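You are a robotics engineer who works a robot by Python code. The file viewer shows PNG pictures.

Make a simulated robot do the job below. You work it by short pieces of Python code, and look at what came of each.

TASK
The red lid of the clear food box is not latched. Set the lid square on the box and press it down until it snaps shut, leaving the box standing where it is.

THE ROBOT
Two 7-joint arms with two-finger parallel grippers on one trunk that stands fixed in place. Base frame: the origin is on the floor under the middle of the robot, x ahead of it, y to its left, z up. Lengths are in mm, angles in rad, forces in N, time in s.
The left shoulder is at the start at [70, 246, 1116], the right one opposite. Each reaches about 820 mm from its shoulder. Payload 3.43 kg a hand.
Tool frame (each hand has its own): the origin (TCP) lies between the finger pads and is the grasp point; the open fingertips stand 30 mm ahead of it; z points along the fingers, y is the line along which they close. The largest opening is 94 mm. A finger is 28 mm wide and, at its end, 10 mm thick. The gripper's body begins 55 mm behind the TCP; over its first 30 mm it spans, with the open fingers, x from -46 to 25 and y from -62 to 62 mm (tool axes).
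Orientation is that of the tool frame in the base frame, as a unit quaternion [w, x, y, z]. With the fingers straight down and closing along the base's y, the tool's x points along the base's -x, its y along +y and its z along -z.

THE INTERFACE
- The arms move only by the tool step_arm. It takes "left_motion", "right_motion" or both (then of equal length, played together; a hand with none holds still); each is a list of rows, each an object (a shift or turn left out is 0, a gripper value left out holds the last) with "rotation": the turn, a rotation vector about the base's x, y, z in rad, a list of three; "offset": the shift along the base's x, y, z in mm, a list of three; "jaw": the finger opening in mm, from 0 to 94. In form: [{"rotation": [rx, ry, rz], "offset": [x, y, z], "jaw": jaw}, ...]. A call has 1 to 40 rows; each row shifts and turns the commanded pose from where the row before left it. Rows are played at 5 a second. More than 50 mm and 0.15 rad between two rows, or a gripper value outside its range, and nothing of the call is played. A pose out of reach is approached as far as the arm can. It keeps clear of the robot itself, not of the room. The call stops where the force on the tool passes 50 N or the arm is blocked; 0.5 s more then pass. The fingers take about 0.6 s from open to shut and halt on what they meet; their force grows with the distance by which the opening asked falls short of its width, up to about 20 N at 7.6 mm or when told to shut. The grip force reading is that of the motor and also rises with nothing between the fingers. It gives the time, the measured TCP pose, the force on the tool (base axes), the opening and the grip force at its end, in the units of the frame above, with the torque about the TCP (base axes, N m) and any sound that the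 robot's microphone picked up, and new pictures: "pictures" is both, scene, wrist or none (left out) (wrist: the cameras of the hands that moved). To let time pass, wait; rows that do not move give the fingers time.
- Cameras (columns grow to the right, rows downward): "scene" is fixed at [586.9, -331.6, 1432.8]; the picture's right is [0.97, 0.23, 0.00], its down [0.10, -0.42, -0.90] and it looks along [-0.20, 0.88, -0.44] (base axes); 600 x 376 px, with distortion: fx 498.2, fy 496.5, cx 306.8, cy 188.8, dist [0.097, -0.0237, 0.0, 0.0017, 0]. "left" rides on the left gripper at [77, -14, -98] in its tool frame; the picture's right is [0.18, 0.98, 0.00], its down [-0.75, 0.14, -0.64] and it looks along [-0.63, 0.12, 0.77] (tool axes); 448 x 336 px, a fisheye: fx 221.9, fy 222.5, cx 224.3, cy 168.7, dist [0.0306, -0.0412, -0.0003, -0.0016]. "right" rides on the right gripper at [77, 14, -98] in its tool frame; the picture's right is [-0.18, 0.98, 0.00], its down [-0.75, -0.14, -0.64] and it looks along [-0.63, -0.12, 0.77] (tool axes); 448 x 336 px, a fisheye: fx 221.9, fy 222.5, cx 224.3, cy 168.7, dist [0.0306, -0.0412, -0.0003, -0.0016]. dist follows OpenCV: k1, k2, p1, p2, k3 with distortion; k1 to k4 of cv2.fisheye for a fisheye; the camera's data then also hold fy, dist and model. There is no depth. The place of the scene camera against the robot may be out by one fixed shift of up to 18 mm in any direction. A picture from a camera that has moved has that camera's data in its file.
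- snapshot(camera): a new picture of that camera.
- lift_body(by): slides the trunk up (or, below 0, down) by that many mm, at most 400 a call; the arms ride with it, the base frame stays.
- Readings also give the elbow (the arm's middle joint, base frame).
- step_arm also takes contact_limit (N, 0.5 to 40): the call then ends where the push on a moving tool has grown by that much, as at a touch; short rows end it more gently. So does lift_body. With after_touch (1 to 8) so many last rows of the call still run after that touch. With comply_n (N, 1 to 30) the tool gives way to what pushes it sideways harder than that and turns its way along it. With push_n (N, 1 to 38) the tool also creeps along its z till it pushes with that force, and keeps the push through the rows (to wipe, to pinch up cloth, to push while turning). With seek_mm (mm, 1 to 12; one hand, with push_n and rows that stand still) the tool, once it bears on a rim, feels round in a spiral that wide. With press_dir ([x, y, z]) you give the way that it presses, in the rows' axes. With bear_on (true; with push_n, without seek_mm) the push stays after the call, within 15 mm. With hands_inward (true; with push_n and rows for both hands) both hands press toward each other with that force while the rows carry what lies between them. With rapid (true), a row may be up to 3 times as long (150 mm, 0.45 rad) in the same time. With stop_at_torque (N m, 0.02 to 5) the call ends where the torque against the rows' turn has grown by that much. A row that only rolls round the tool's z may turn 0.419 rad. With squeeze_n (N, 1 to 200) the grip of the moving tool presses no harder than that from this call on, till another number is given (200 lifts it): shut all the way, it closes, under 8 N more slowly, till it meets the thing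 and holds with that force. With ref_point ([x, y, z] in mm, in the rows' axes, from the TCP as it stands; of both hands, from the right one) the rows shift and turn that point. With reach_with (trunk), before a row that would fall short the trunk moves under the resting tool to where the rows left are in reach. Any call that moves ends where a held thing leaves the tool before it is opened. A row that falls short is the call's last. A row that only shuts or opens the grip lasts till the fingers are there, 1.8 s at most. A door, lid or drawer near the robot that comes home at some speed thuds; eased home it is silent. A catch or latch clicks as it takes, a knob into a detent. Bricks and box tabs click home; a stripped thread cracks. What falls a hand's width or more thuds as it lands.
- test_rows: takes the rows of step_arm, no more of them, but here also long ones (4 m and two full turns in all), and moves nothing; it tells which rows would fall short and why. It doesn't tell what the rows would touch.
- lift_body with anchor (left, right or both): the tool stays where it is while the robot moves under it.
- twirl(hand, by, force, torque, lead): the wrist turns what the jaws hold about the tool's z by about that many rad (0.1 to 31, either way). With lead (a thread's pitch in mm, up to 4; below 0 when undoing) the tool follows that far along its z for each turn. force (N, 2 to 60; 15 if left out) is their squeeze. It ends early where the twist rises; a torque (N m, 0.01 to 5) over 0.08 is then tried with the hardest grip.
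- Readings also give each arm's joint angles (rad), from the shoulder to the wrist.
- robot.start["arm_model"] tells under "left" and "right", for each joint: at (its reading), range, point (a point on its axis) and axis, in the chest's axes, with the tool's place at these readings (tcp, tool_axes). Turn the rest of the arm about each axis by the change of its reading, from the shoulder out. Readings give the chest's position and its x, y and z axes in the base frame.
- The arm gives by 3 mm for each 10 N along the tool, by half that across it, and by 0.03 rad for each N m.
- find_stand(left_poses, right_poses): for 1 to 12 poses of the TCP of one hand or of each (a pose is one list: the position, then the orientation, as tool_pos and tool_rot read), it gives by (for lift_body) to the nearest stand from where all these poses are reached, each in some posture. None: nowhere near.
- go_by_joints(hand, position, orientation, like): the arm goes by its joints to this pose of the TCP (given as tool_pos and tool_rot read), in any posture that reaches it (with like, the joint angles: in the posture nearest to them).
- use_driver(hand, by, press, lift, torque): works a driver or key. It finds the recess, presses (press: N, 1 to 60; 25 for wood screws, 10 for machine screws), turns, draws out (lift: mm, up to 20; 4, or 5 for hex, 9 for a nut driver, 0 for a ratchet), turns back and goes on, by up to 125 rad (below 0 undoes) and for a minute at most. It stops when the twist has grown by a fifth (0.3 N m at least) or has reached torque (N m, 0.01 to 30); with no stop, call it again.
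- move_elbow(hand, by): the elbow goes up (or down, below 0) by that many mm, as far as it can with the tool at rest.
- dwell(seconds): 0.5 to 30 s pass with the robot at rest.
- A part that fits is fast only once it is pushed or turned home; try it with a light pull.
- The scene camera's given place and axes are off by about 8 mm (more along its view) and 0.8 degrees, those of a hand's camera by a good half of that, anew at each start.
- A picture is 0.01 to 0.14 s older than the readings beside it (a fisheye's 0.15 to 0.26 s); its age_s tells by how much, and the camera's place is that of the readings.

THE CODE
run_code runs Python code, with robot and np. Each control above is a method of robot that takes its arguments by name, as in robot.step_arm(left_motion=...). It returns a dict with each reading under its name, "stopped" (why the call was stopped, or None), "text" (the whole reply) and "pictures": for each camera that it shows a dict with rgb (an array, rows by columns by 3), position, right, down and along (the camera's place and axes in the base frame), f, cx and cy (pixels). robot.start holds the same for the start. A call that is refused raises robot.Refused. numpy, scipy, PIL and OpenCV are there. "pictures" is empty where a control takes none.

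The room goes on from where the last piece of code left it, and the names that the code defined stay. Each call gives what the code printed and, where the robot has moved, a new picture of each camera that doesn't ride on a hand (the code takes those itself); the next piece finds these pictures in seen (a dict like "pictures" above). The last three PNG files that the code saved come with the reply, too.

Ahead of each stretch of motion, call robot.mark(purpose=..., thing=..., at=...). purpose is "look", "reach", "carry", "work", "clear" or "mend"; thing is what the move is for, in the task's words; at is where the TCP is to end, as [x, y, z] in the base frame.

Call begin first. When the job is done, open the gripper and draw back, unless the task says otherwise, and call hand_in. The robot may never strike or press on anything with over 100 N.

Request:
begin()

```text
The code runs in /workdir/runs/start0.
time_s: 0.0
left_tool_pos: [326.9, 485.8, 1192.6]
left_tool_rot: [0.0, 0.0, 1.0, 0.001]
left_ft_force: [-0.1, -0.3, 0.2]
left_wrist_torque: [-0.01, 0.02, 0.03]
left_gripper_width: 94.1
left_finger_force: 0.0
left_joint angles: [2.96, -0.211, -0.97, 1.772, 0.805, -1.737, -0.463]
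left_elbow: [135.0, 212.6, 1396.5]
right_tool_pos: [352.7, 65.5, 1150.5]
right_tool_rot: [0.0, 0.0, 1.0, 0.0]
right_ft_force: [-0.9, 0.7, -1.0]
right_wrist_torque: [-0.02, -0.01, -0.02]
right_gripper_width: 94.1
right_finger_force: 0.0
right_joint angles: [2.128, 0.154, 1.681, 1.613, 1.396, 2.136, -2.346]
right_elbow: [312.1, -262.7, 1271.7]
trunk travel left (down, up): [-696.0, 144.0]
chest position: [-0.1, -0.0, 1116.1]
chest axes: [[1.0, 0.0, -0.0001], [0.0, 1.0, -0.0001], [0.0001, 0.0001, 1.0]]
at 0 s; pictures: scene
```

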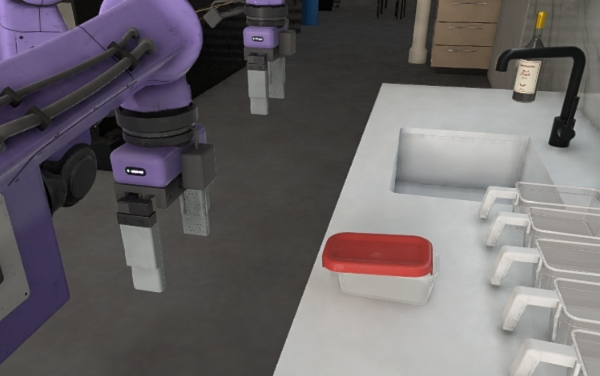

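```python
from PIL import Image
import cv2, json
print(robot.start.keys())
print(robot.start['arm_model'])
P={}
for c in ['scene','left','right']:
    r=robot.snapshot(camera=c)
    p=r['pictures'][c]; P[c]=p
    print(c,{k:v for k,v in p.items() if k!='rgb'})
Image.fromarray(P['scene']['rgb']).crop((290,200,470,330)).resize((1260,910),Image.BICUBIC).save('a.png')
Image.fromarray(P['left']['rgb']).resize((896,672),Image.BICUBIC).save('b.png')
Image.fromarray(P['right']['rgb']).resize((896,672),Image.BICUBIC).save('c.png')
```

```text
dict_keys(['stopped', 'text', 'time_s', 'left_tool_pos', 'left_tool_rot', 'left_ft_force', 'left_wrist_torque', 'left_gripper_width', 'left_finger_force', 'left_joint angles', 'left_elbow', 'right_tool_pos', 'right_tool_rot', 'right_ft_force', 'right_wrist_torque', 'right_gripper_width', 'right_finger_force', 'right_joint angles', 'right_elbow', 'trunk travel left (down, up)', 'chest position', 'chest axes', 'pictures', 'arm_model'])
{'left': {'at': [2.96008, -0.21084, -0.97093, 1.77203, 0.80477, -1.7373, -0.46216], 'range': [[-1.15192, 2.96706], [-0.40143, 2.56563], [-2.56563, 2.56563], [0.03491, 2.51327], [-2.86234, 2.86234], [-2.86234, 2.86234], [-3.00197, 3.00197]], 'point': [[69.9, 176.9, 0.1], [69.9, 246.1, 0.1], [85.2, 227.9, 83.6], [138.4, 209.4, 280.6], [204.7, 297.2, 295.5], [327.4, 486.6, 267.0], [327.4, 486.6, 212.0]], 'axis': [[0.0, -1.0, -0.0001], [-0.9836, 0.0, 0.1804], [-0.1764, 0.2094, -0.9618], [-0.7905, 0.5521, 0.2652], [-0.5394, -0.8326, 0.1254], [0.3858, -0.7753, 0.5001], [-0.0005, -0.0003, 1.0]], 'slides': [False, False, False, False, False, False, False], 'tcp': [327.5, 486.7, 77.0], 'tool_axes': [[-1.0, 0.0, -0.0005], [0.0, 1.0, 0.0003], [0.0005, 0.0003, -1.0]]}, 'right': {'at': [2.12668, 0.15394, 1.68128, 1.61199, 1.39661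, 2.13628, -2.34625], 'range': [[-1.15192, 2.96706], [-0.40143, 2.56563], [-2.56563, 2.56563], [0.03491, 2.51327], [-2.86234, 2.86234], [-2.86234, 2.86234], [-3.00197, 3.00197]], 'point': [[69.9, -177.2, 0.1], [69.9, -246.4, 0.0], [142.8, -259.8, 45.3], [315.0, -261.7, 156.2], [343.9, -159.4, 188.2], [352.2, 65.2, 223.0], [352.2, 65.3, 168.0]], 'axis': [[0.0, -1.0, -0.0001], [0.5278, 0.0001, -0.8494], [0.8393, -0.1535, 0.5215], [-0.539, -0.1091, 0.8352], [0.0366, 0.9876, 0.1527], [-0.6185, 0.6066, -0.4995], [0.0001, 0.0011, -1.0]], 'slides': [False, False, False, False, False, False, False], 'tcp': [352.2, 65.5, 33.0], 'tool_axes': [[-1.0, -0.0002, -0.0001], [-0.0002, 1.0, 0.0011], [0.0001, 0.0011, -1.0]]}}
scene {'position': array([ 586.9, -331.6, 1432.8]), 'right': array([0.9742, 0.2255, 0.    ]), 'down': array([ 0.0982, -0.4244, -0.9001]), 'along': array([-0.203 ,  0.8769, -0.4356]), 'f': 498.2, 'cx': 306.8, 'cy': 188.8, 'fy': 496.5, 'dist': array([ 0.097 , -0.0237,  0.    ,  0.0017,  0.    ]), 'model': 'radial', 'age_s': 0.043}
left {'position': array([ 249.8,  472.8, 1291.2]), 'right': array([-1.849e-01,  9.828e-01, -6.000e-04]), 'down': array([0.7535, 0.1421, 0.6419]), 'along': array([ 0.6309,  0.1182, -0.7668]), 'f': 221.9, 'cx': 224.3, 'cy': 168.7, 'fy': 222.5, 'dist': array([ 0.0306, -0.0412, -0.0003, -0.0016]), 'model': 'fisheye', 'age_s': 0.189}
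right {'position': array([ 275.4,   79.7, 1247. ]), 'right': array([0.1842, 0.9828, 0.002 ]), 'down': array([ 0.7536, -0.1425,  0.6417]), 'along': array([ 0.6309, -0.1167, -0.767 ]), 'f': 221.9, 'cx': 224.3, 'cy': 168.7, 'fy': 222.5, 'dist': array([ 0.0306, -0.0412, -0.0003, -0.0016]), 'model': 'fisheye', 'age_s': 0.229}
at 0 s; pictures: a.png, b.png, c.png
```

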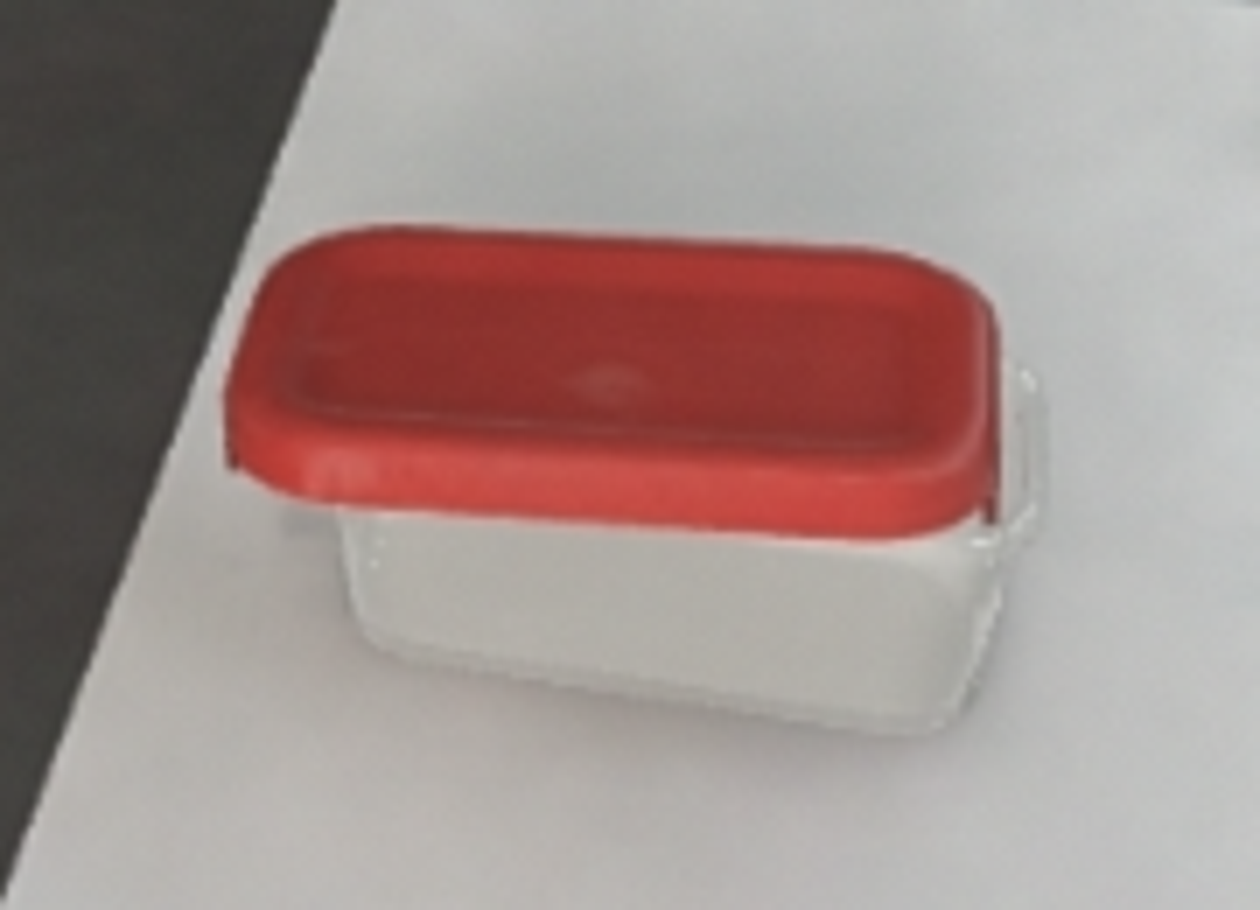

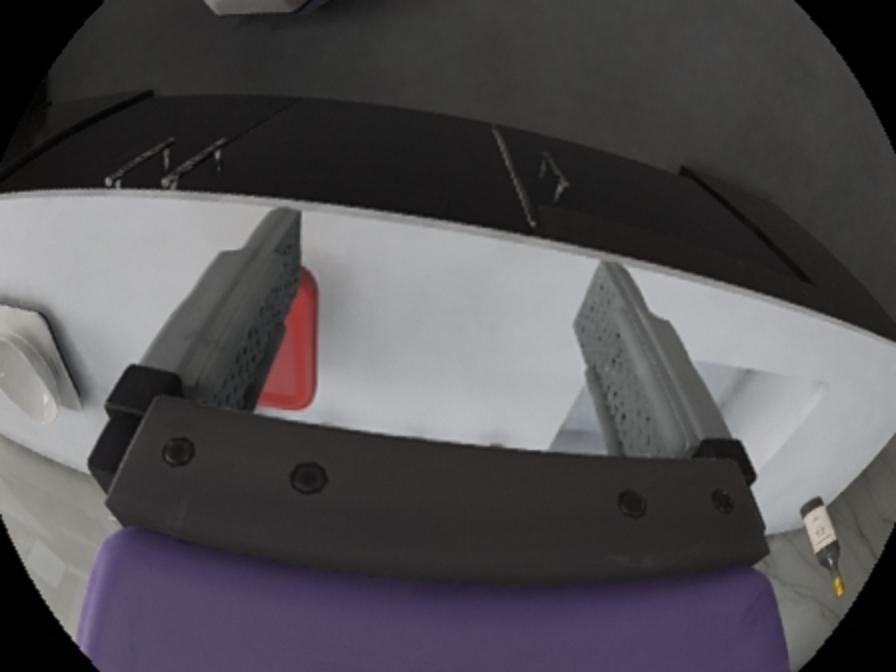

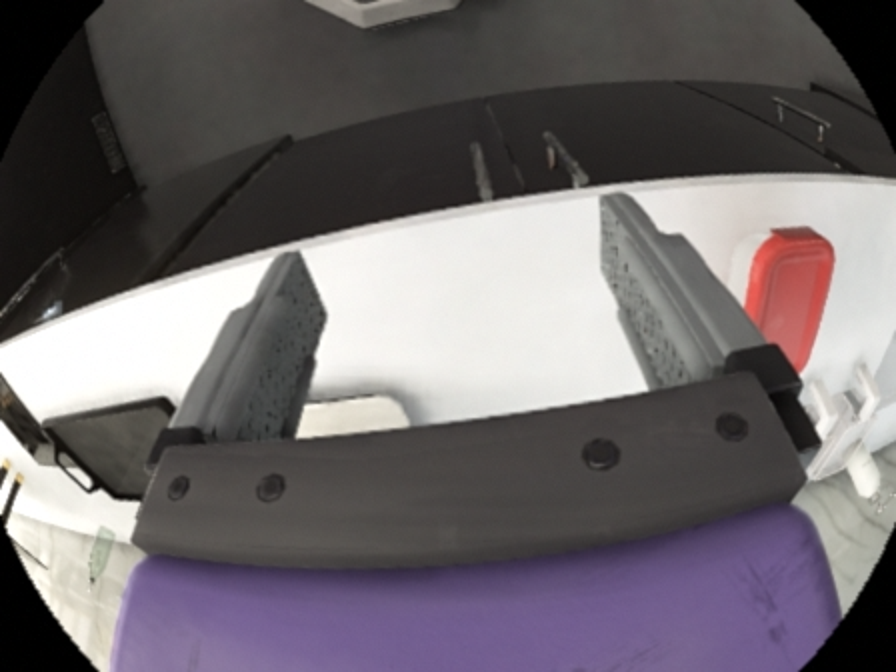

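```python
def KD(p):
    return np.array([[p['f'],0,p['cx']],[0,p['fy'],p['cy']],[0,0,1.]]),np.array(p['dist'],float)
def Rm(p): return np.array([p['right'],p['down'],p['along']],float)
def ray(p,uv):
    K,D=KD(p); uv=np.array(uv,float).reshape(-1,1,2)
    n=(cv2.fisheye.undistortPoints(uv,K,D) if p['model']=='fisheye' else cv2.undistortPoints(uv,K,D)).reshape(-1,2)
    d=np.c_[n,np.ones(len(n))]@Rm(p)
    return d/np.linalg.norm(d,axis=1)[:,None]
def proj(p,X):
    K,D=KD(p); X=(np.array(X,float).reshape(-1,3)-p['position'])@Rm(p).T
    if p['model']=='fisheye':
        r=np.hypot(X[:,0],X[:,1]); th=np.arctan2(r,X[:,2])
        td=th*(1+D[0]*th**2+D[1]*th**4+D[2]*th**6+D[3]*th**8)
        return np.c_[K[0,0]*td*X[:,0]/r+K[0,2],K[1,1]*td*X[:,1]/r+K[1,2]]
    return cv2.projectPoints(X.reshape(-1,1,3),np.zeros(3),np.zeros(3),K,D)[0].reshape(-1,2)
def onz(p,uv,z):
    d=ray(p,uv); return p['position']+d*((z-p['position'][2])/d[:,2])[:,None]
def tri(obs):
    A=np.zeros((3,3));b=np.zeros(3)
    for p,uv in obs:
        d=ray(p,uv)[0];M=np.eye(3)-np.outer(d,d);A+=M;b+=M@p['position']
    X=np.linalg.solve(A,b)
    return X,[np.round(proj(p,X)[0]-uv,1) for p,uv in obs]
def crop(p,box,s,name,rot=False):
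    im=Image.fromarray(p['rgb']).crop(box).resize(((box[2]-box[0])*s,(box[3]-box[1])*s),Image.BICUBIC)
    im.save(name); return im
def avg(c,n=8):
    ims=[]
    for i in range(n):
        p=robot.snapshot(camera=c)['pictures'][c]; ims.append(p['rgb'].astype(float))
    p=dict(p); print(np.std(ims,0).mean()); p['rgb']=np.mean(ims,0).round().astype(np.uint8); return p
S0=avg('scene');R0=avg('right');L0=avg('left')
crop(R0,(350,100,440,200),10,'a.png')
crop(L0,(100,120,190,220),10,'b.png')
crop(S0,(310,220,450,320),9,'c.png')
```

```text
0.695158339073362
2.721415241639799
3.993024806702627
at 0 s; pictures: a.png, b.png, c.png
```

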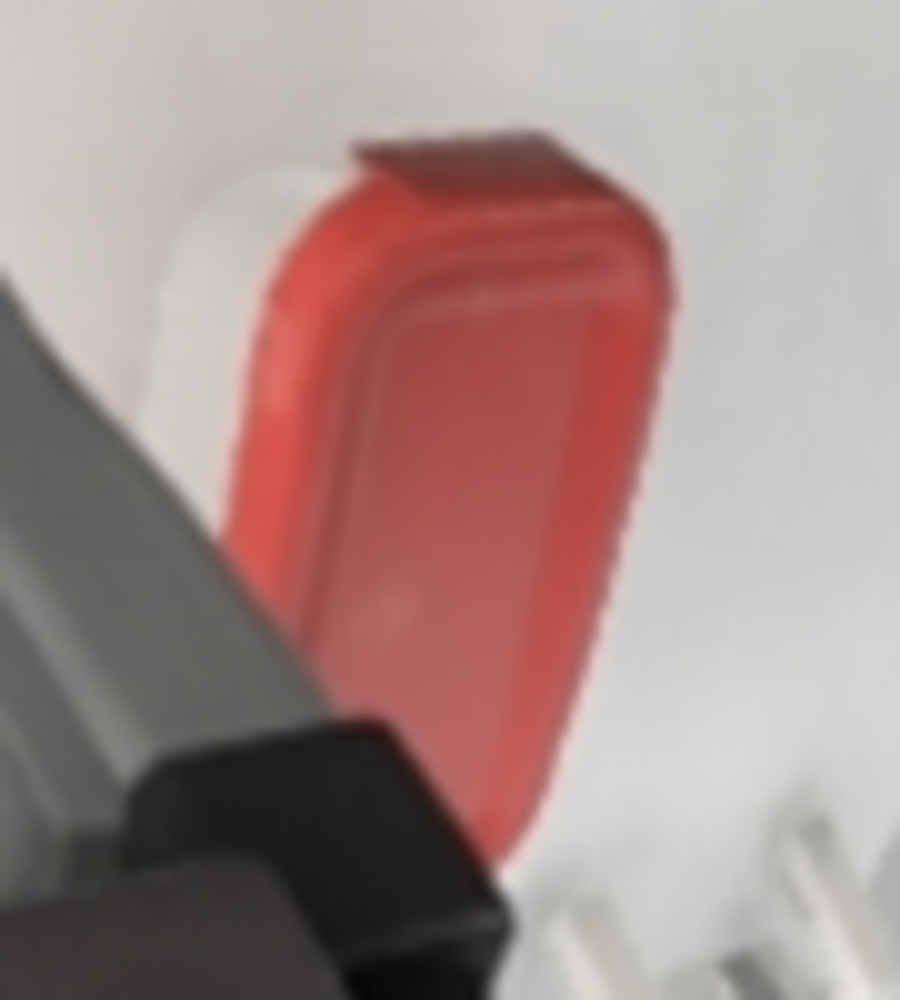

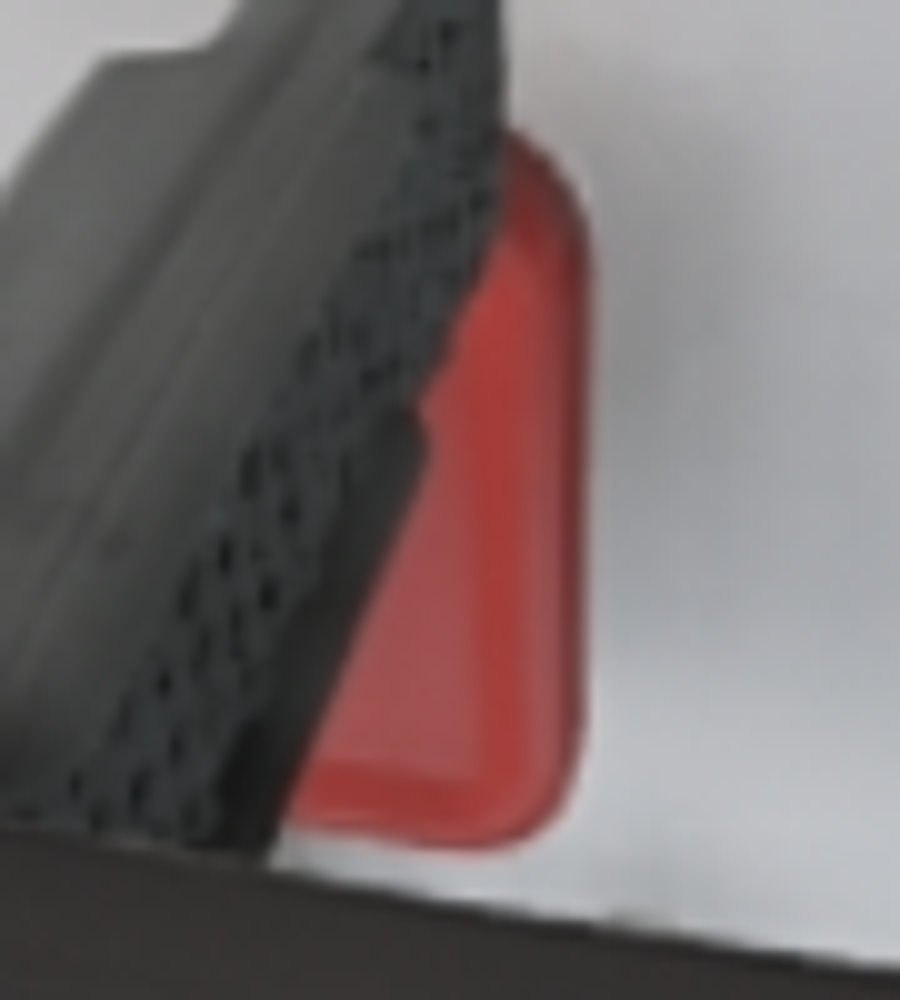

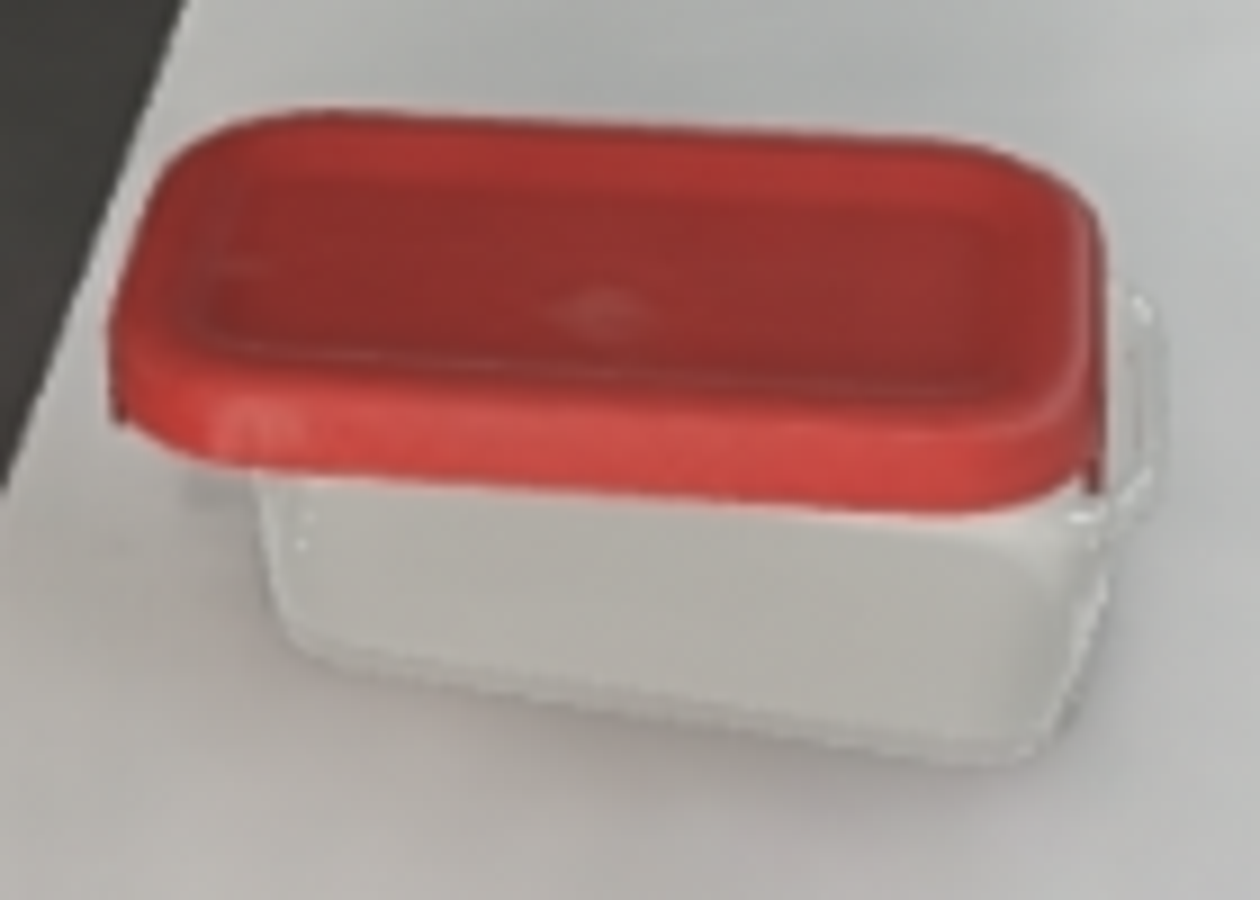

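```python
s=lambda u,v:np.array([u/9+310-.5,v/9+220-.5])
r_=lambda u,v:np.array([u/10+350-.5,v/10+100-.5])
l_=lambda u,v:np.array([u/10+100-.5,v/10+120-.5])
np.set_printoptions(precision=2,suppress=True)
print(tri([(S0,s(118,425)),(R0,r_(352,148))]))
print(tri([(S0,s(975,215)),(L0,l_(485,780))]))
print(tri([(S0,s(265,175)),(R0,r_(595,310))]))
for z in [850,880,900,920]:
    print(z)
    print(onz(S0,[[381,84],[272,375]],z))
    print(onz(R0,[[200,109],[290,94],[400,89]],z))
    print(onz(L0,[[50,97],[200,110],[400,157]],z))
    print('box',onz(S0,[s(330,670),s(980,768)],z))
```

```text
(array([454.97, 337.  , 953.01]), [array([-2.3,  3.9]), array([3. , 2.7])])
(array([602.65, 380.39, 996.8 ]), [array([-2.2,  2. ]), array([0.6, 2.3])])
(array([474.48, 384.18, 981.11]), [array([-1.6,  3.7]), array([2.6, 2.4])])
850
[[ 399.04 2027.11  850.  ]
 [ 409.48  202.21  850.  ]]
[[444.73   0.66 850.  ]
 [442.4  177.28 850.  ]
 [445.36 453.12 850.  ]]
[[ 461.47   59.96  850.  ]
 [ 459.87  458.42  850.  ]
 [ 464.09 1072.27  850.  ]]
box [[488.28 418.93 850.  ]
 [619.03 418.59 850.  ]]
880
[[ 408.71 1905.7   880.  ]
 [ 418.61  174.73  880.  ]]
[[431.94   6.64 880.  ]
 [429.78 169.91 880.  ]
 [432.51 424.91 880.  ]]
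[[ 447.08   88.03  880.  ]
 [ 445.58  459.4   880.  ]
 [ 449.52 1031.51  880.  ]]
box [[493.35 380.29 880.  ]
 [617.38 379.98 880.  ]]
900
[[ 415.16 1824.75  900.  ]
 [ 424.7   156.41  900.  ]]
[[423.41  10.62 900.  ]
 [421.37 164.99 900.  ]
 [423.95 406.09 900.  ]]
[[ 437.49  106.75  900.  ]
 [ 436.06  460.05  900.  ]
 [ 439.8  1004.33  900.  ]]
box [[496.74 354.54 900.  ]
 [616.27 354.23 900.  ]]
920
[[ 421.61 1743.81  920.  ]
 [ 430.79  138.09  920.  ]]
[[414.88  14.6  920.  ]
 [412.96 160.08 920.  ]
 [415.39 387.28 920.  ]]
[[427.89 125.46 920.  ]
 [426.54 460.7  920.  ]
 [430.09 977.16 920.  ]]
box [[500.12 328.78 920.  ]
 [615.17 328.49 920.  ]]
at 0 s; pictures: none, as the robot has not moved
```

```python
from scipy.spatial.transform import Rotation as Rot
from scipy.optimize import least_squares
def ortho(p,z,x0,x1,y0,y1,s=5):
    xs=np.arange(x0,x1,1/s);ys=np.arange(y1,y0,-1/s)
    X,Y=np.meshgrid(xs,ys)
    uv=proj(p,np.c_[X.ravel(),Y.ravel(),np.full(X.size,z)]).astype(np.float32)
    im=cv2.remap(p['rgb'],uv[:,0].reshape(X.shape),uv[:,1].reshape(X.shape),cv2.INTER_CUBIC)
    for x in range(int(np.ceil(x0/20)*20),x1,20):
        cv2.putText(im,str(x),(int((x-x0)*s)-12,12),0,.4,(0,0,255))
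        for y in range(int(np.ceil(y0/20)*20),y1,20):
            cv2.circle(im,(int((x-x0)*s),int((y1-y)*s)),1,(0,0,255),-1)
    for y in range(int(np.ceil(y0/20)*20),y1,20): cv2.putText(im,str(y),(0,int((y1-y)*s)+4),0,.4,(0,0,255))
    return im
for p,n in [(S0,'a'),(R0,'b'),(L0,'c')]:
    Image.fromarray(ortho(p,980,430,670,260,440,4)).save(n+'.png')
```

```text
at 0 s; pictures: a.png, b.png, c.png
```

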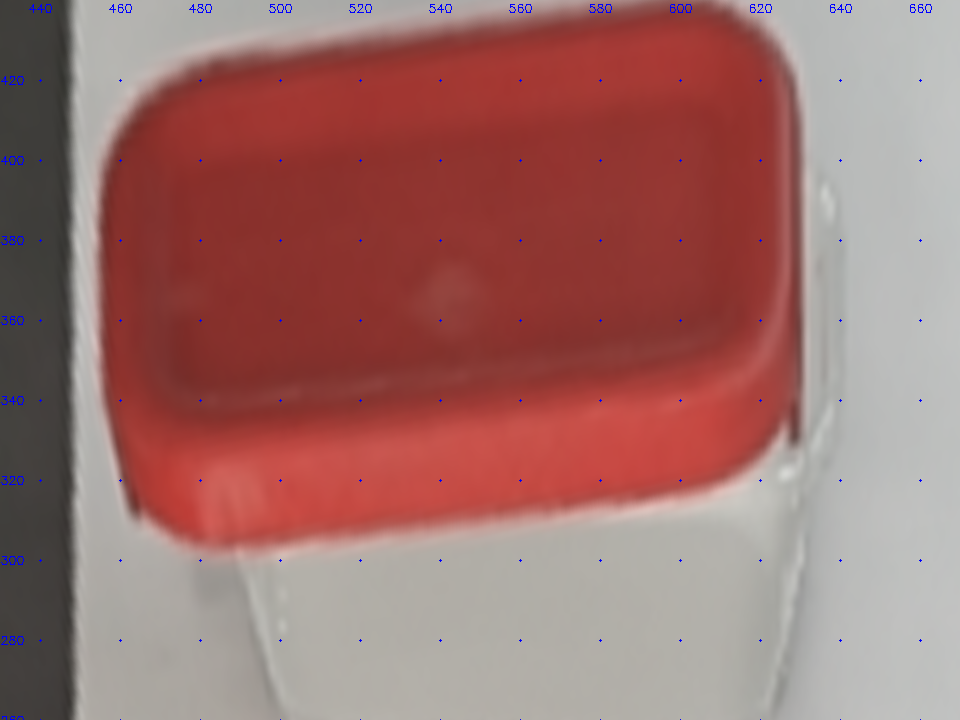

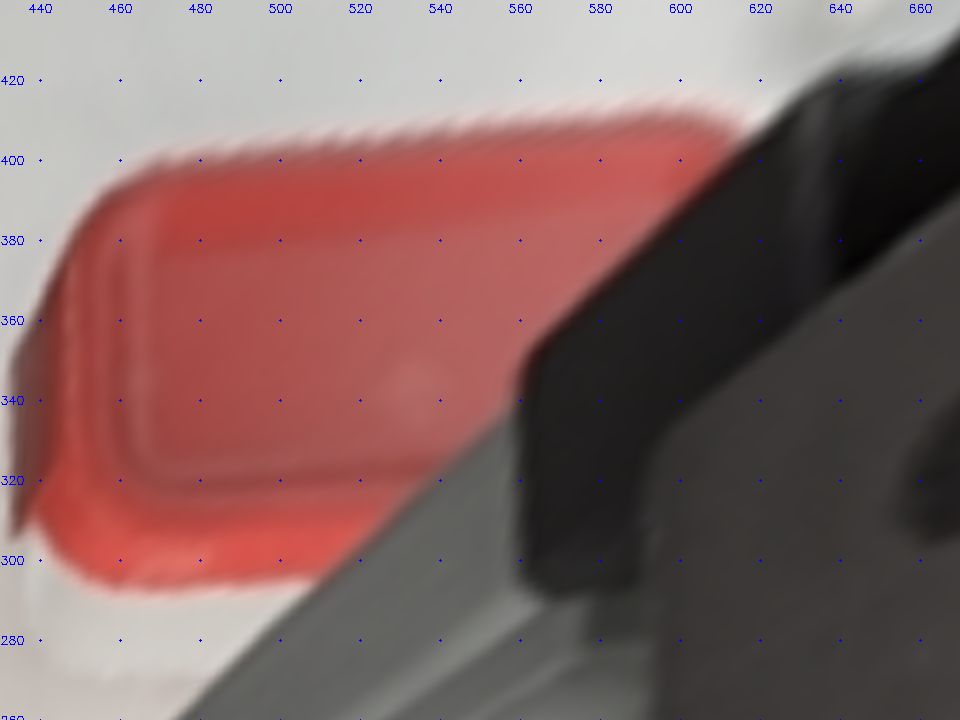

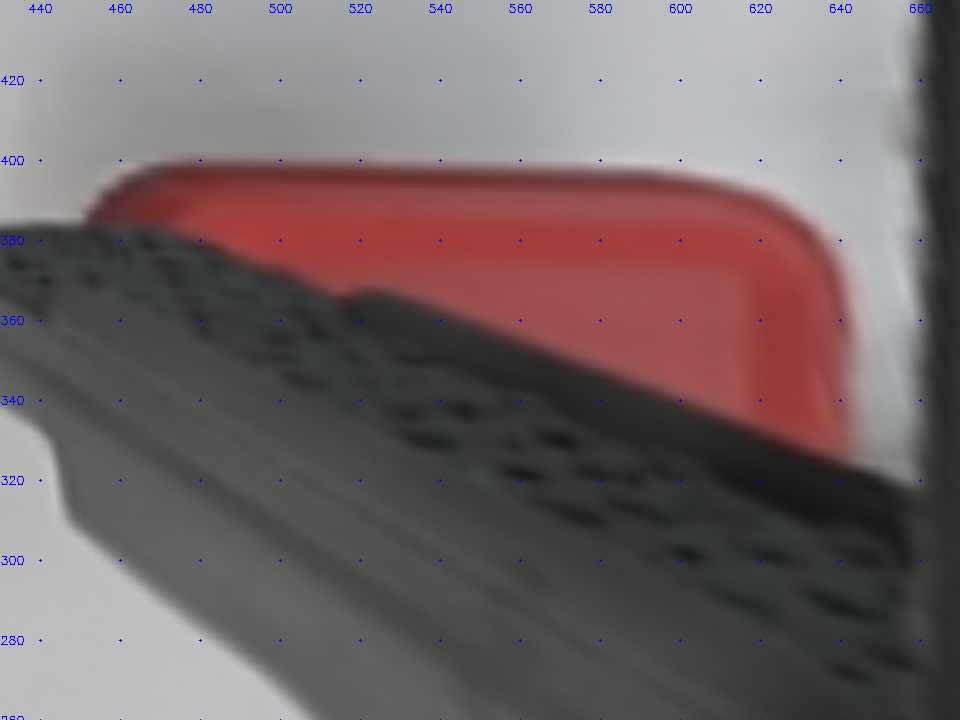

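```python
from scipy.spatial import ConvexHull
def redness(p):
    a=p['rgb'].astype(float); return (a[...,0]-(a[...,1]+a[...,2])/2)
def outline(p,up=6,thr=None):
    a=p['rgb'].astype(np.float32)
    a=cv2.resize(a,None,fx=up,fy=up,interpolation=cv2.INTER_CUBIC)
    rd=(a[...,0]-(a[...,1]+a[...,2])/2)
    m=((rd/(a[...,0]+10))>0.2).astype(np.uint8)
    cs,_=cv2.findContours(m,cv2.RETR_EXTERNAL,cv2.CHAIN_APPROX_NONE)
    c=max(cs,key=cv2.contourArea)[:,0,:].astype(float)
    from scipy.ndimage import gaussian_filter1d as gf, map_coordinates as mc
    c=gf(c,up,axis=0,mode='wrap'); t=np.roll(c,-up,0)-np.roll(c,up,0); t/=np.linalg.norm(t,axis=1)[:,None]
    n=np.c_[t[:,1],-t[:,0]]
    if np.mean(np.sum(n*(c-c.mean(0)),1))<0:n=-n
    out=[];g=a[...,1]
    ts=np.linspace(-2.5,2.5,41)*up
    for q,nn in zip(c[::up],n[::up]):
        pr=mc(g,[q[1]+ts*nn[1],q[0]+ts*nn[0]],order=1)
        lo,hi=pr[:12].min(),pr[-4:].mean()
        if hi<140 or hi-lo<45: continue
        mid=(lo+hi)/2; k=np.where(pr<mid)[0][-1]
        if k>=40: continue
        tt=ts[k]+(ts[1]-ts[0])*(mid-pr[k])/(pr[k+1]-pr[k])
        out.append((q+tt*nn+.5)/up-.5)
    return np.array(out)
def rr(L,W,r,z,n=10):
    o=[]
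    for k,(sx,sy) in enumerate([(1,1),(-1,1),(-1,-1),(1,-1)]):
        a=np.linspace(0,np.pi/2,n)+k*np.pi/2
        o.append(np.c_[sx*(L/2-r)+r*np.cos(a),sy*(W/2-r)+r*np.sin(a),np.full(n,z)])
    return np.vstack(o)
def lidpts(L,W,r,H,c=3):
    return np.vstack([rr(L,W,r,-H),rr(L-1,W-1,r-.5,-c),rr(L-1-.6*c,W-1-.6*c,r-.5-.3*c,-.3*c),rr(L-1-2*c,W-1-2*c,r-.5-c,0)])
def place(X,pose): return Rot.from_rotvec(pose[3:6]).apply(X)+pose[:3]
def hulld(uv,q):
    e=ConvexHull(uv).equations
    return (q@e[:,:2].T+e[:,2]).max(1)
def adj(p,d):
    p=dict(p);R=Rm(p); p['position']=p['position']+d[:3]@R
    R=Rot.from_rotvec(d[3:6]).as_matrix()@R; p['right'],p['down'],p['along']=R; return p
views=[S0,R0,L0];O=[outline(p) for p in views]
print([len(o) for o in O])
def res(x):
    X=place(lidpts(*x[6:10]),x[:6]);o=[]
    for i,(p,q) in enumerate(zip(views,O)):
        d=x[10+6*i:16+6*i]
        o.append(hulld(proj(adj(p,d),X),q)/.5)
    for i in range(3):
        d=x[10+6*i:16+6*i]
        o.append(np.repeat(d/np.array([9,9,12,.008,.008,.008] if i==0 else [2.5,2.5,3,.005,.005,.005]),9)/3)
    return np.concatenate(o)
x0=np.r_[540,355,990,0,-.06,0,170,90,25,16,np.zeros(18)]
f=least_squares(res,x0,loss='cauchy',x_scale=np.r_[1,1,1,.01,.01,.01,1,1,1,1,[1,1,1,.005,.005,.005]*3])
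np.set_printoptions(precision=3,suppress=True)
print(f.x[:10],f.x[10:].reshape(3,6),f.cost)
def show(p,box,sc,name,curves=[],pts=[]):
    im=np.array(Image.fromarray(p['rgb']).crop(box).resize(((box[2]-box[0])*sc,(box[3]-box[1])*sc),Image.BICUBIC))
    T=lambda uv:((np.array(uv)+.5-box[:2])*sc).round().astype(np.int32)
    for c,col in curves: cv2.polylines(im,[T(proj(p,c))],True,col,1,cv2.LINE_AA)
    for q in pts: cv2.circle(im,tuple(int(v) for v in T(q)),1,(0,0,255),-1)
    Image.fromarray(im).save(name)
X=place(lidpts(*f.x[6:10]),f.x[:6])
for i,(b,n) in enumerate([((310,220,450,320),'a'),((350,100,440,200),'b'),((100,120,190,220),'c')]):
    show(adj(views[i],f.x[10+6*i:16+6*i]),b,8,n+'.png',[(X[:40],(0,255,0)),(X[-40:],(255,255,0))],O[i])
```

```text
[272, 134, 89]
[531.92  351.311 989.494   0.018  -0.083   0.007 171.16   97.35   31.29
  14.433] [[-10.694   6.289  10.293   0.004  -0.      0.004]
 [ -0.335   4.518   0.032   0.002   0.002  -0.006]
 [  1.128  -2.368   0.249  -0.004  -0.004   0.001]] 69.91928606105157
at 0 s; pictures: a.png, b.png, c.png
```

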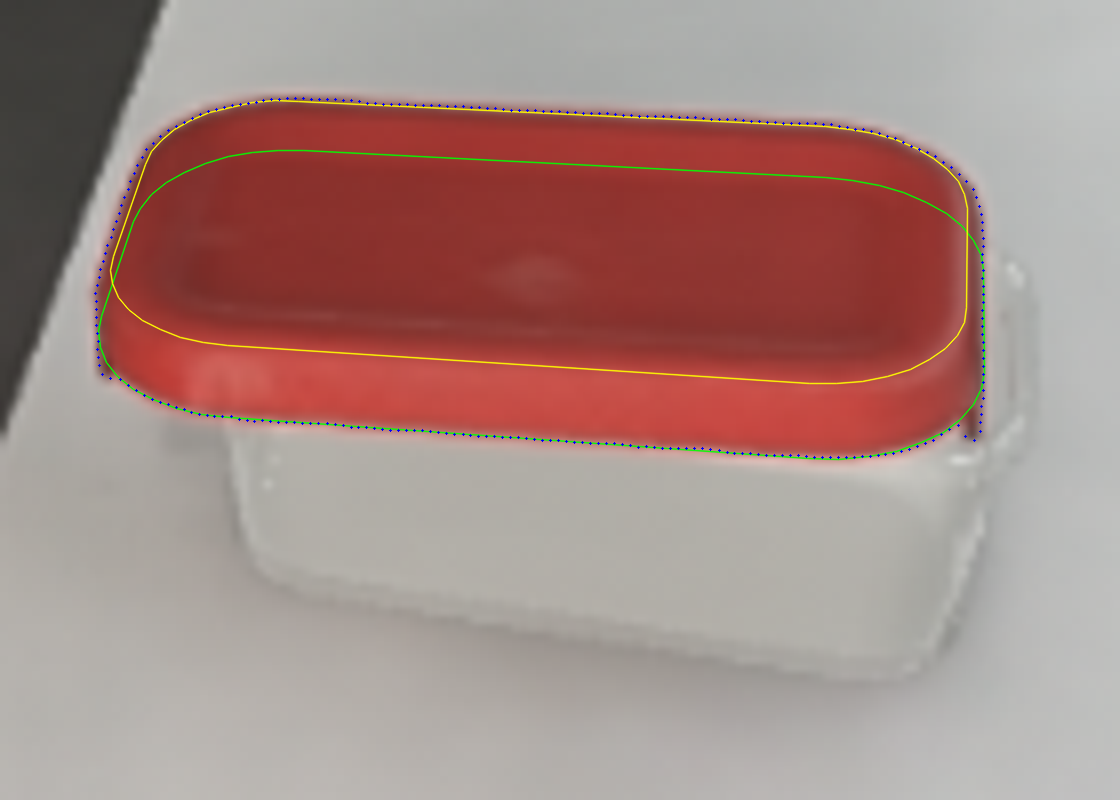

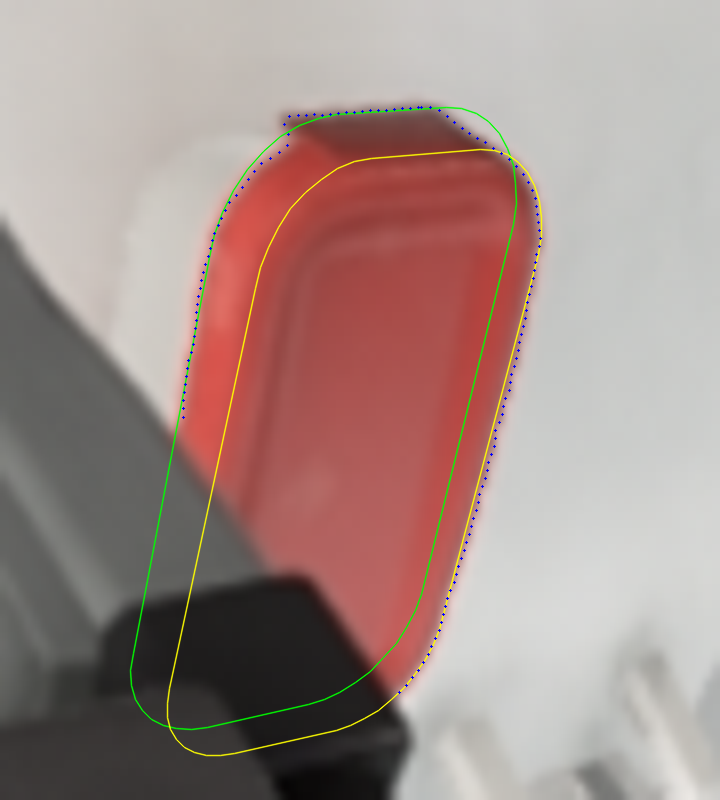

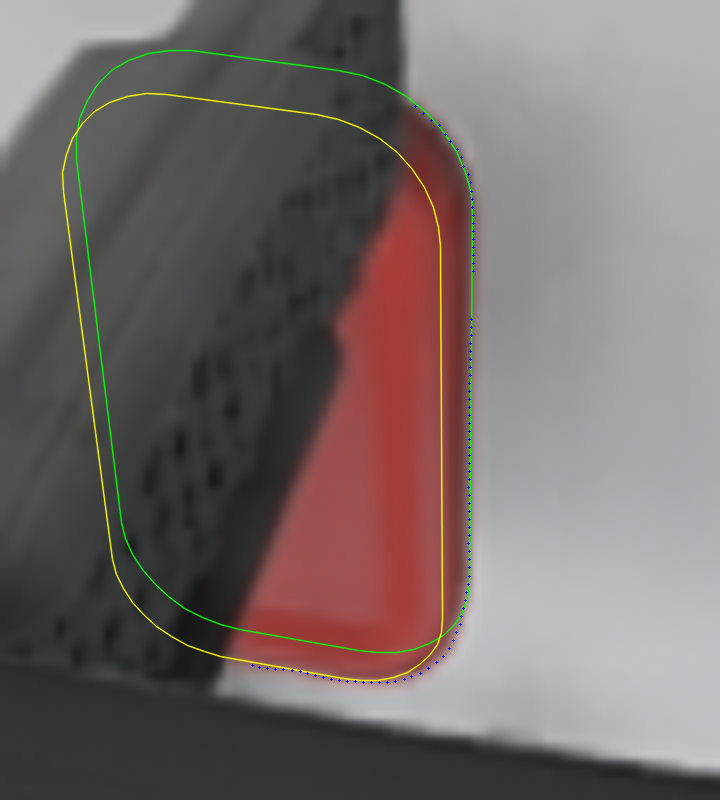

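```python
cmd=np.array(robot.start['left_tool_pos'],float)
def rows(d,n,rot=(0,0,0),jaw=None):
    t=np.linspace(0,1,n+1); sm=t*t*(3-2*t); w=np.diff(sm); o=[]
    for i,k in enumerate(w):
        r={'offset':[float(v) for v in np.array(d)*k],'rotation':[float(v) for v in np.array(rot)*k]}
        if jaw is not None: r['jaw']=float(jaw[0]+(jaw[1]-jaw[0])*sm[i+1]) if isinstance(jaw,tuple) else jaw
        o.append(r)
    return o
def rep(r):
    print({k:r[k] for k in r if k.startswith('left_') and 'joint' not in k or k in('stopped','time_s') or 'sound' in k})
tg=np.array([415,358,1115.])
rw=rows(tg-cmd,8)
print(robot.test_rows(left_motion=rw+[{'offset':[0,0,-125]},{'offset':[40,0,0]},{'offset':[0,0,40]},{'offset':[170,0,0]},{'offset':[0,0,-30]}])['text'])
robot.mark(purpose='reach',thing='red lid',at=list(tg))
r=robot.step_arm(left_motion=rw); rep(r)
L1=avg('left')
Image.fromarray(L1['rgb']).resize((1344,1008),Image.BICUBIC).save('a.png')
crop(L1,(170,90,290,230),8,'b.png')
```

```text
every row is in reach
{'stopped': None, 'time_s': 2.1, 'left_tool_pos': [415.3, 359.4, 1114.2], 'left_tool_rot': [0.0, 0.0, 1.0, 0.001], 'left_ft_force': [0.2, 0.0, -0.9], 'left_wrist_torque': [0.02, 0.0, 0.0], 'left_gripper_width': 94.1, 'left_finger_force': 0.0, 'left_elbow': [147.8, 171.7, 1387.7]}
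2.991945155546095
at 2 s; pictures: scene, a.png, b.png
```

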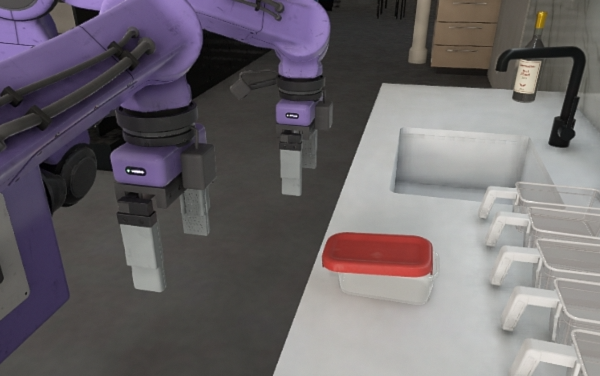

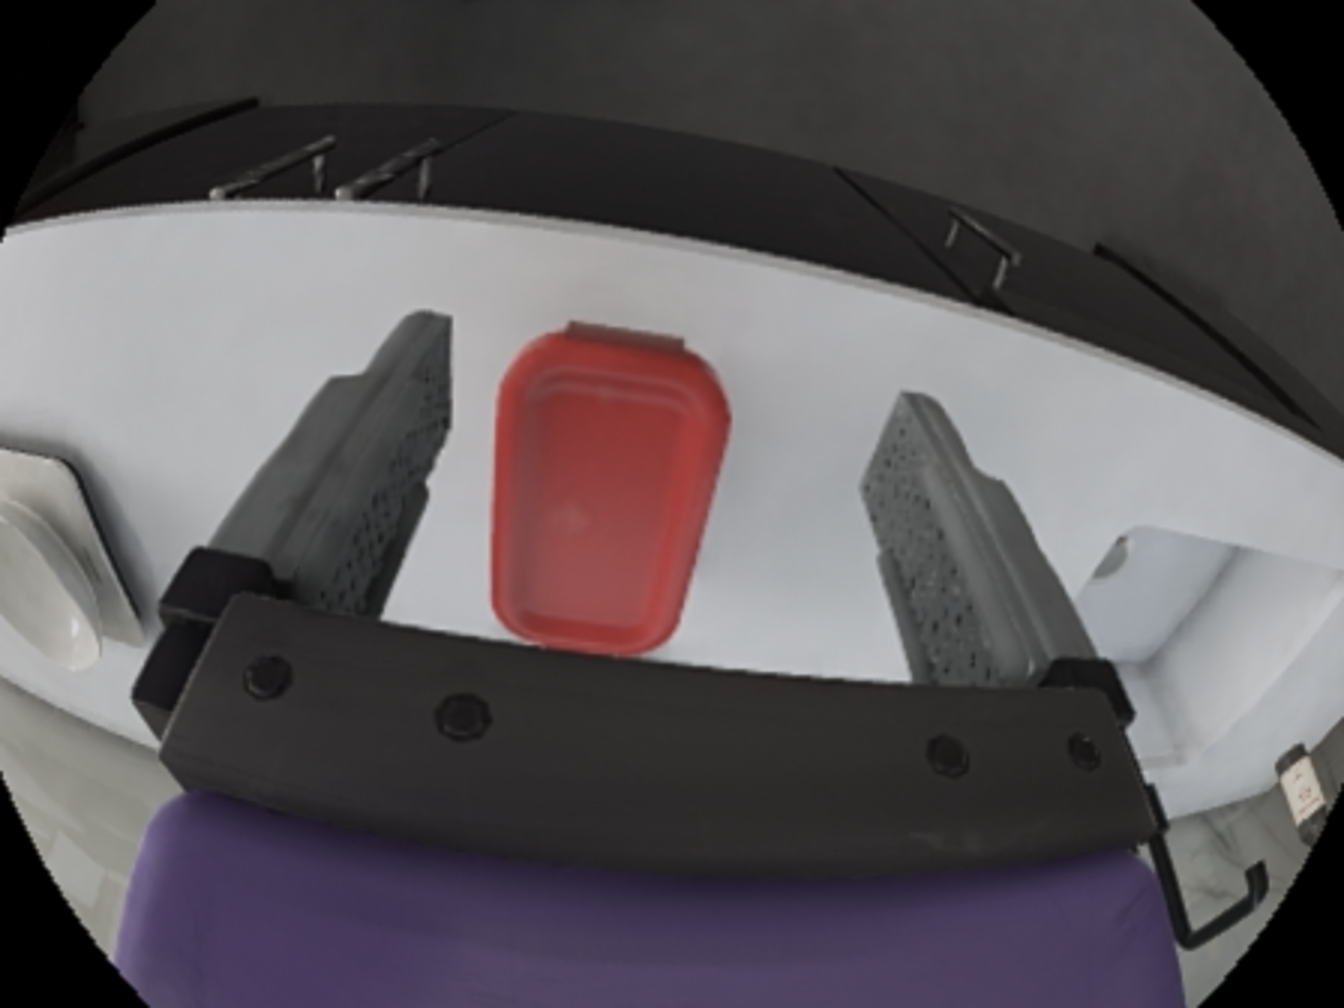

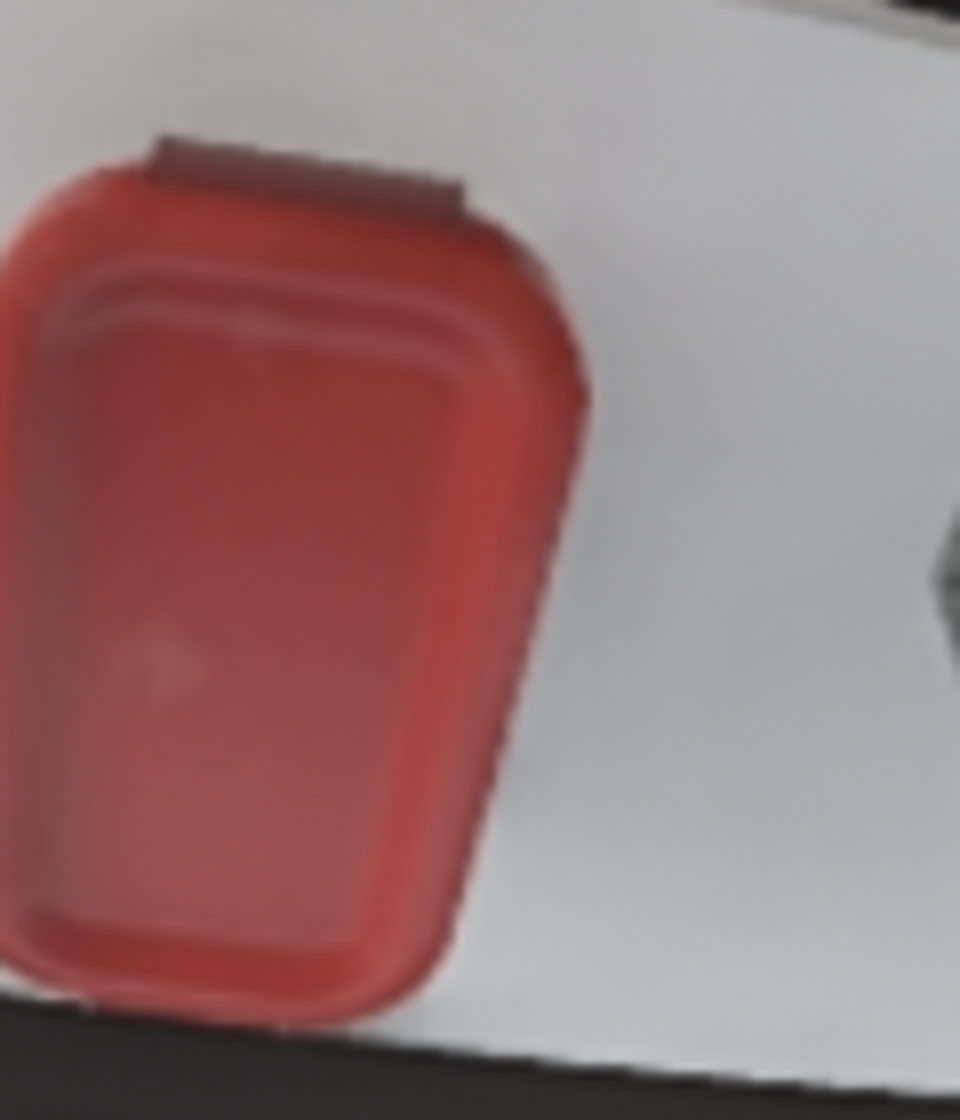

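```python
def tabpts(L,tw,tz0,tz1,to,sg):
    return np.array([[sg*(L/2+a),b*tw/2,-z] for a in(-.5,to) for b in(-1,1) for z in(tz0,tz1)])
def lidd(p,q,pose,sh):
    L,W,r,H,tw,tz0,tz1,to=sh
    parts=[lidpts(L,W,r,H),tabpts(L,tw,tz0,tz1,to,1),tabpts(L,tw,tz0,tz1,to,-1)]
    return np.min([hulld(proj(p,place(X,pose)),q) for X in parts],0)
views=[(S0,0),(R0,1),(L0,2),(L1,2)];O=[outline(p) for p,_ in views]
def res(x):
    o=[]
    for (p,i),q in zip(views,O):
        o.append(lidd(adj(p,x[14+6*i:20+6*i]),q,x[:6],x[6:14])/.4)
    for i in range(3):
        d=x[14+6*i:20+6*i]
        o.append(np.repeat(d/np.array([9,9,12,.008,.008,.008] if i==0 else [2.5,2.5,3,.005,.005,.005]),25)/3)
    o.append([(x[11]-4)/1,(x[13]-1.5)/.5])
    return np.concatenate(o)
x0=np.r_[f.x[:6],168,95,27,14,45,4,20,1.5,np.zeros(18)]
xs=np.r_[1,1,1,.01,.01,.01,np.ones(8),[1,1,1,.005,.005,.005]*3]
f=least_squares(res,x0,loss='cauchy',x_scale=xs)
print(f.x[:6],f.x[6:14],f.x[14:].reshape(3,6),f.cost)
print(np.sqrt(np.diag(np.linalg.inv(f.jac.T@f.jac)))[:14])
def lidcurves(pose,sh):
    X=place(lidpts(*sh[:4]),pose)
    return [(X[:40],(0,255,0)),(X[-40:],(255,255,0))]+[(place(tabpts(sh[0],*sh[4:],g),pose)[[4,5,7,6]],(0,255,255)) for g in(1,-1)]
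SA=adj(S0,f.x[14:20]);RA=adj(R0,f.x[20:26]);LA=adj(L1,f.x[26:32]);LA0=adj(L0,f.x[26:32])
show(SA,(310,220,450,320),8,'a.png',lidcurves(f.x[:6],f.x[6:14]),O[0])
show(LA,(150,95,260,230),8,'b.png',lidcurves(f.x[:6],f.x[6:14]),O[3])
a=S0['rgb'][225:315,315:450].astype(np.float32)
a=cv2.resize(a,None,fx=10,fy=10,interpolation=cv2.INTER_LANCZOS4)
Image.fromarray(np.clip((a-140)*3.2,0,255).astype(np.uint8)).save('c.png')
for z in [900,910,920,930]:
    print(z,onz(SA,[[381,84],[272,375]],z)[:,0],onz(RA,[[200,109],[290,94],[400,89]],z)[:,0],onz(LA0,[[50,97],[200,110],[400,157]],z)[:,0],onz(LA,[[100,68.5],[224,82]],z)[:,0])
    print('box',onz(SA,[s(330,670),s(980,768)],z))
```

```text
[537.061 350.709 988.385  -0.006  -0.082   0.006] [171.424  98.563  31.982  16.408  48.7     4.544  26.583  -0.272] [[-6.644  9.393  5.028  0.003 -0.     0.004]
 [-0.893  3.83   0.953  0.003  0.003 -0.004]
 [ 2.089 -1.97  -0.785 -0.002 -0.003  0.004]] 87.85426824989052
[1.673 1.632 1.813 0.006 0.004 0.003 0.902 0.406 0.433 0.578 0.57  1.179
 0.661 0.205]
900 [412.821 423.445] [428.365 427.04  430.774] [435.905 432.67  433.605] [432.139 432.09 ]
box [[493.585 336.804 900.   ]
 [610.421 337.318 900.   ]]
910 [416.029 426.449] [424.074 422.787 426.413] [431.079 427.927 428.838] [429.019 428.972]
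box [[495.246 323.983 910.   ]
 [609.845 324.486 910.   ]]
920 [419.237 429.454] [419.783 418.534 422.053] [426.253 423.184 424.071] [425.899 425.854]
box [[496.908 311.161 920.   ]
 [609.269 311.655 920.   ]]
930 [422.445 432.459] [415.492 414.281 417.693] [421.427 418.441 419.304] [422.779 422.735]
box [[498.569 298.34  930.   ]
 [608.692 298.824 930.   ]]
at 2 s; pictures: a.png, b.png, c.png
```

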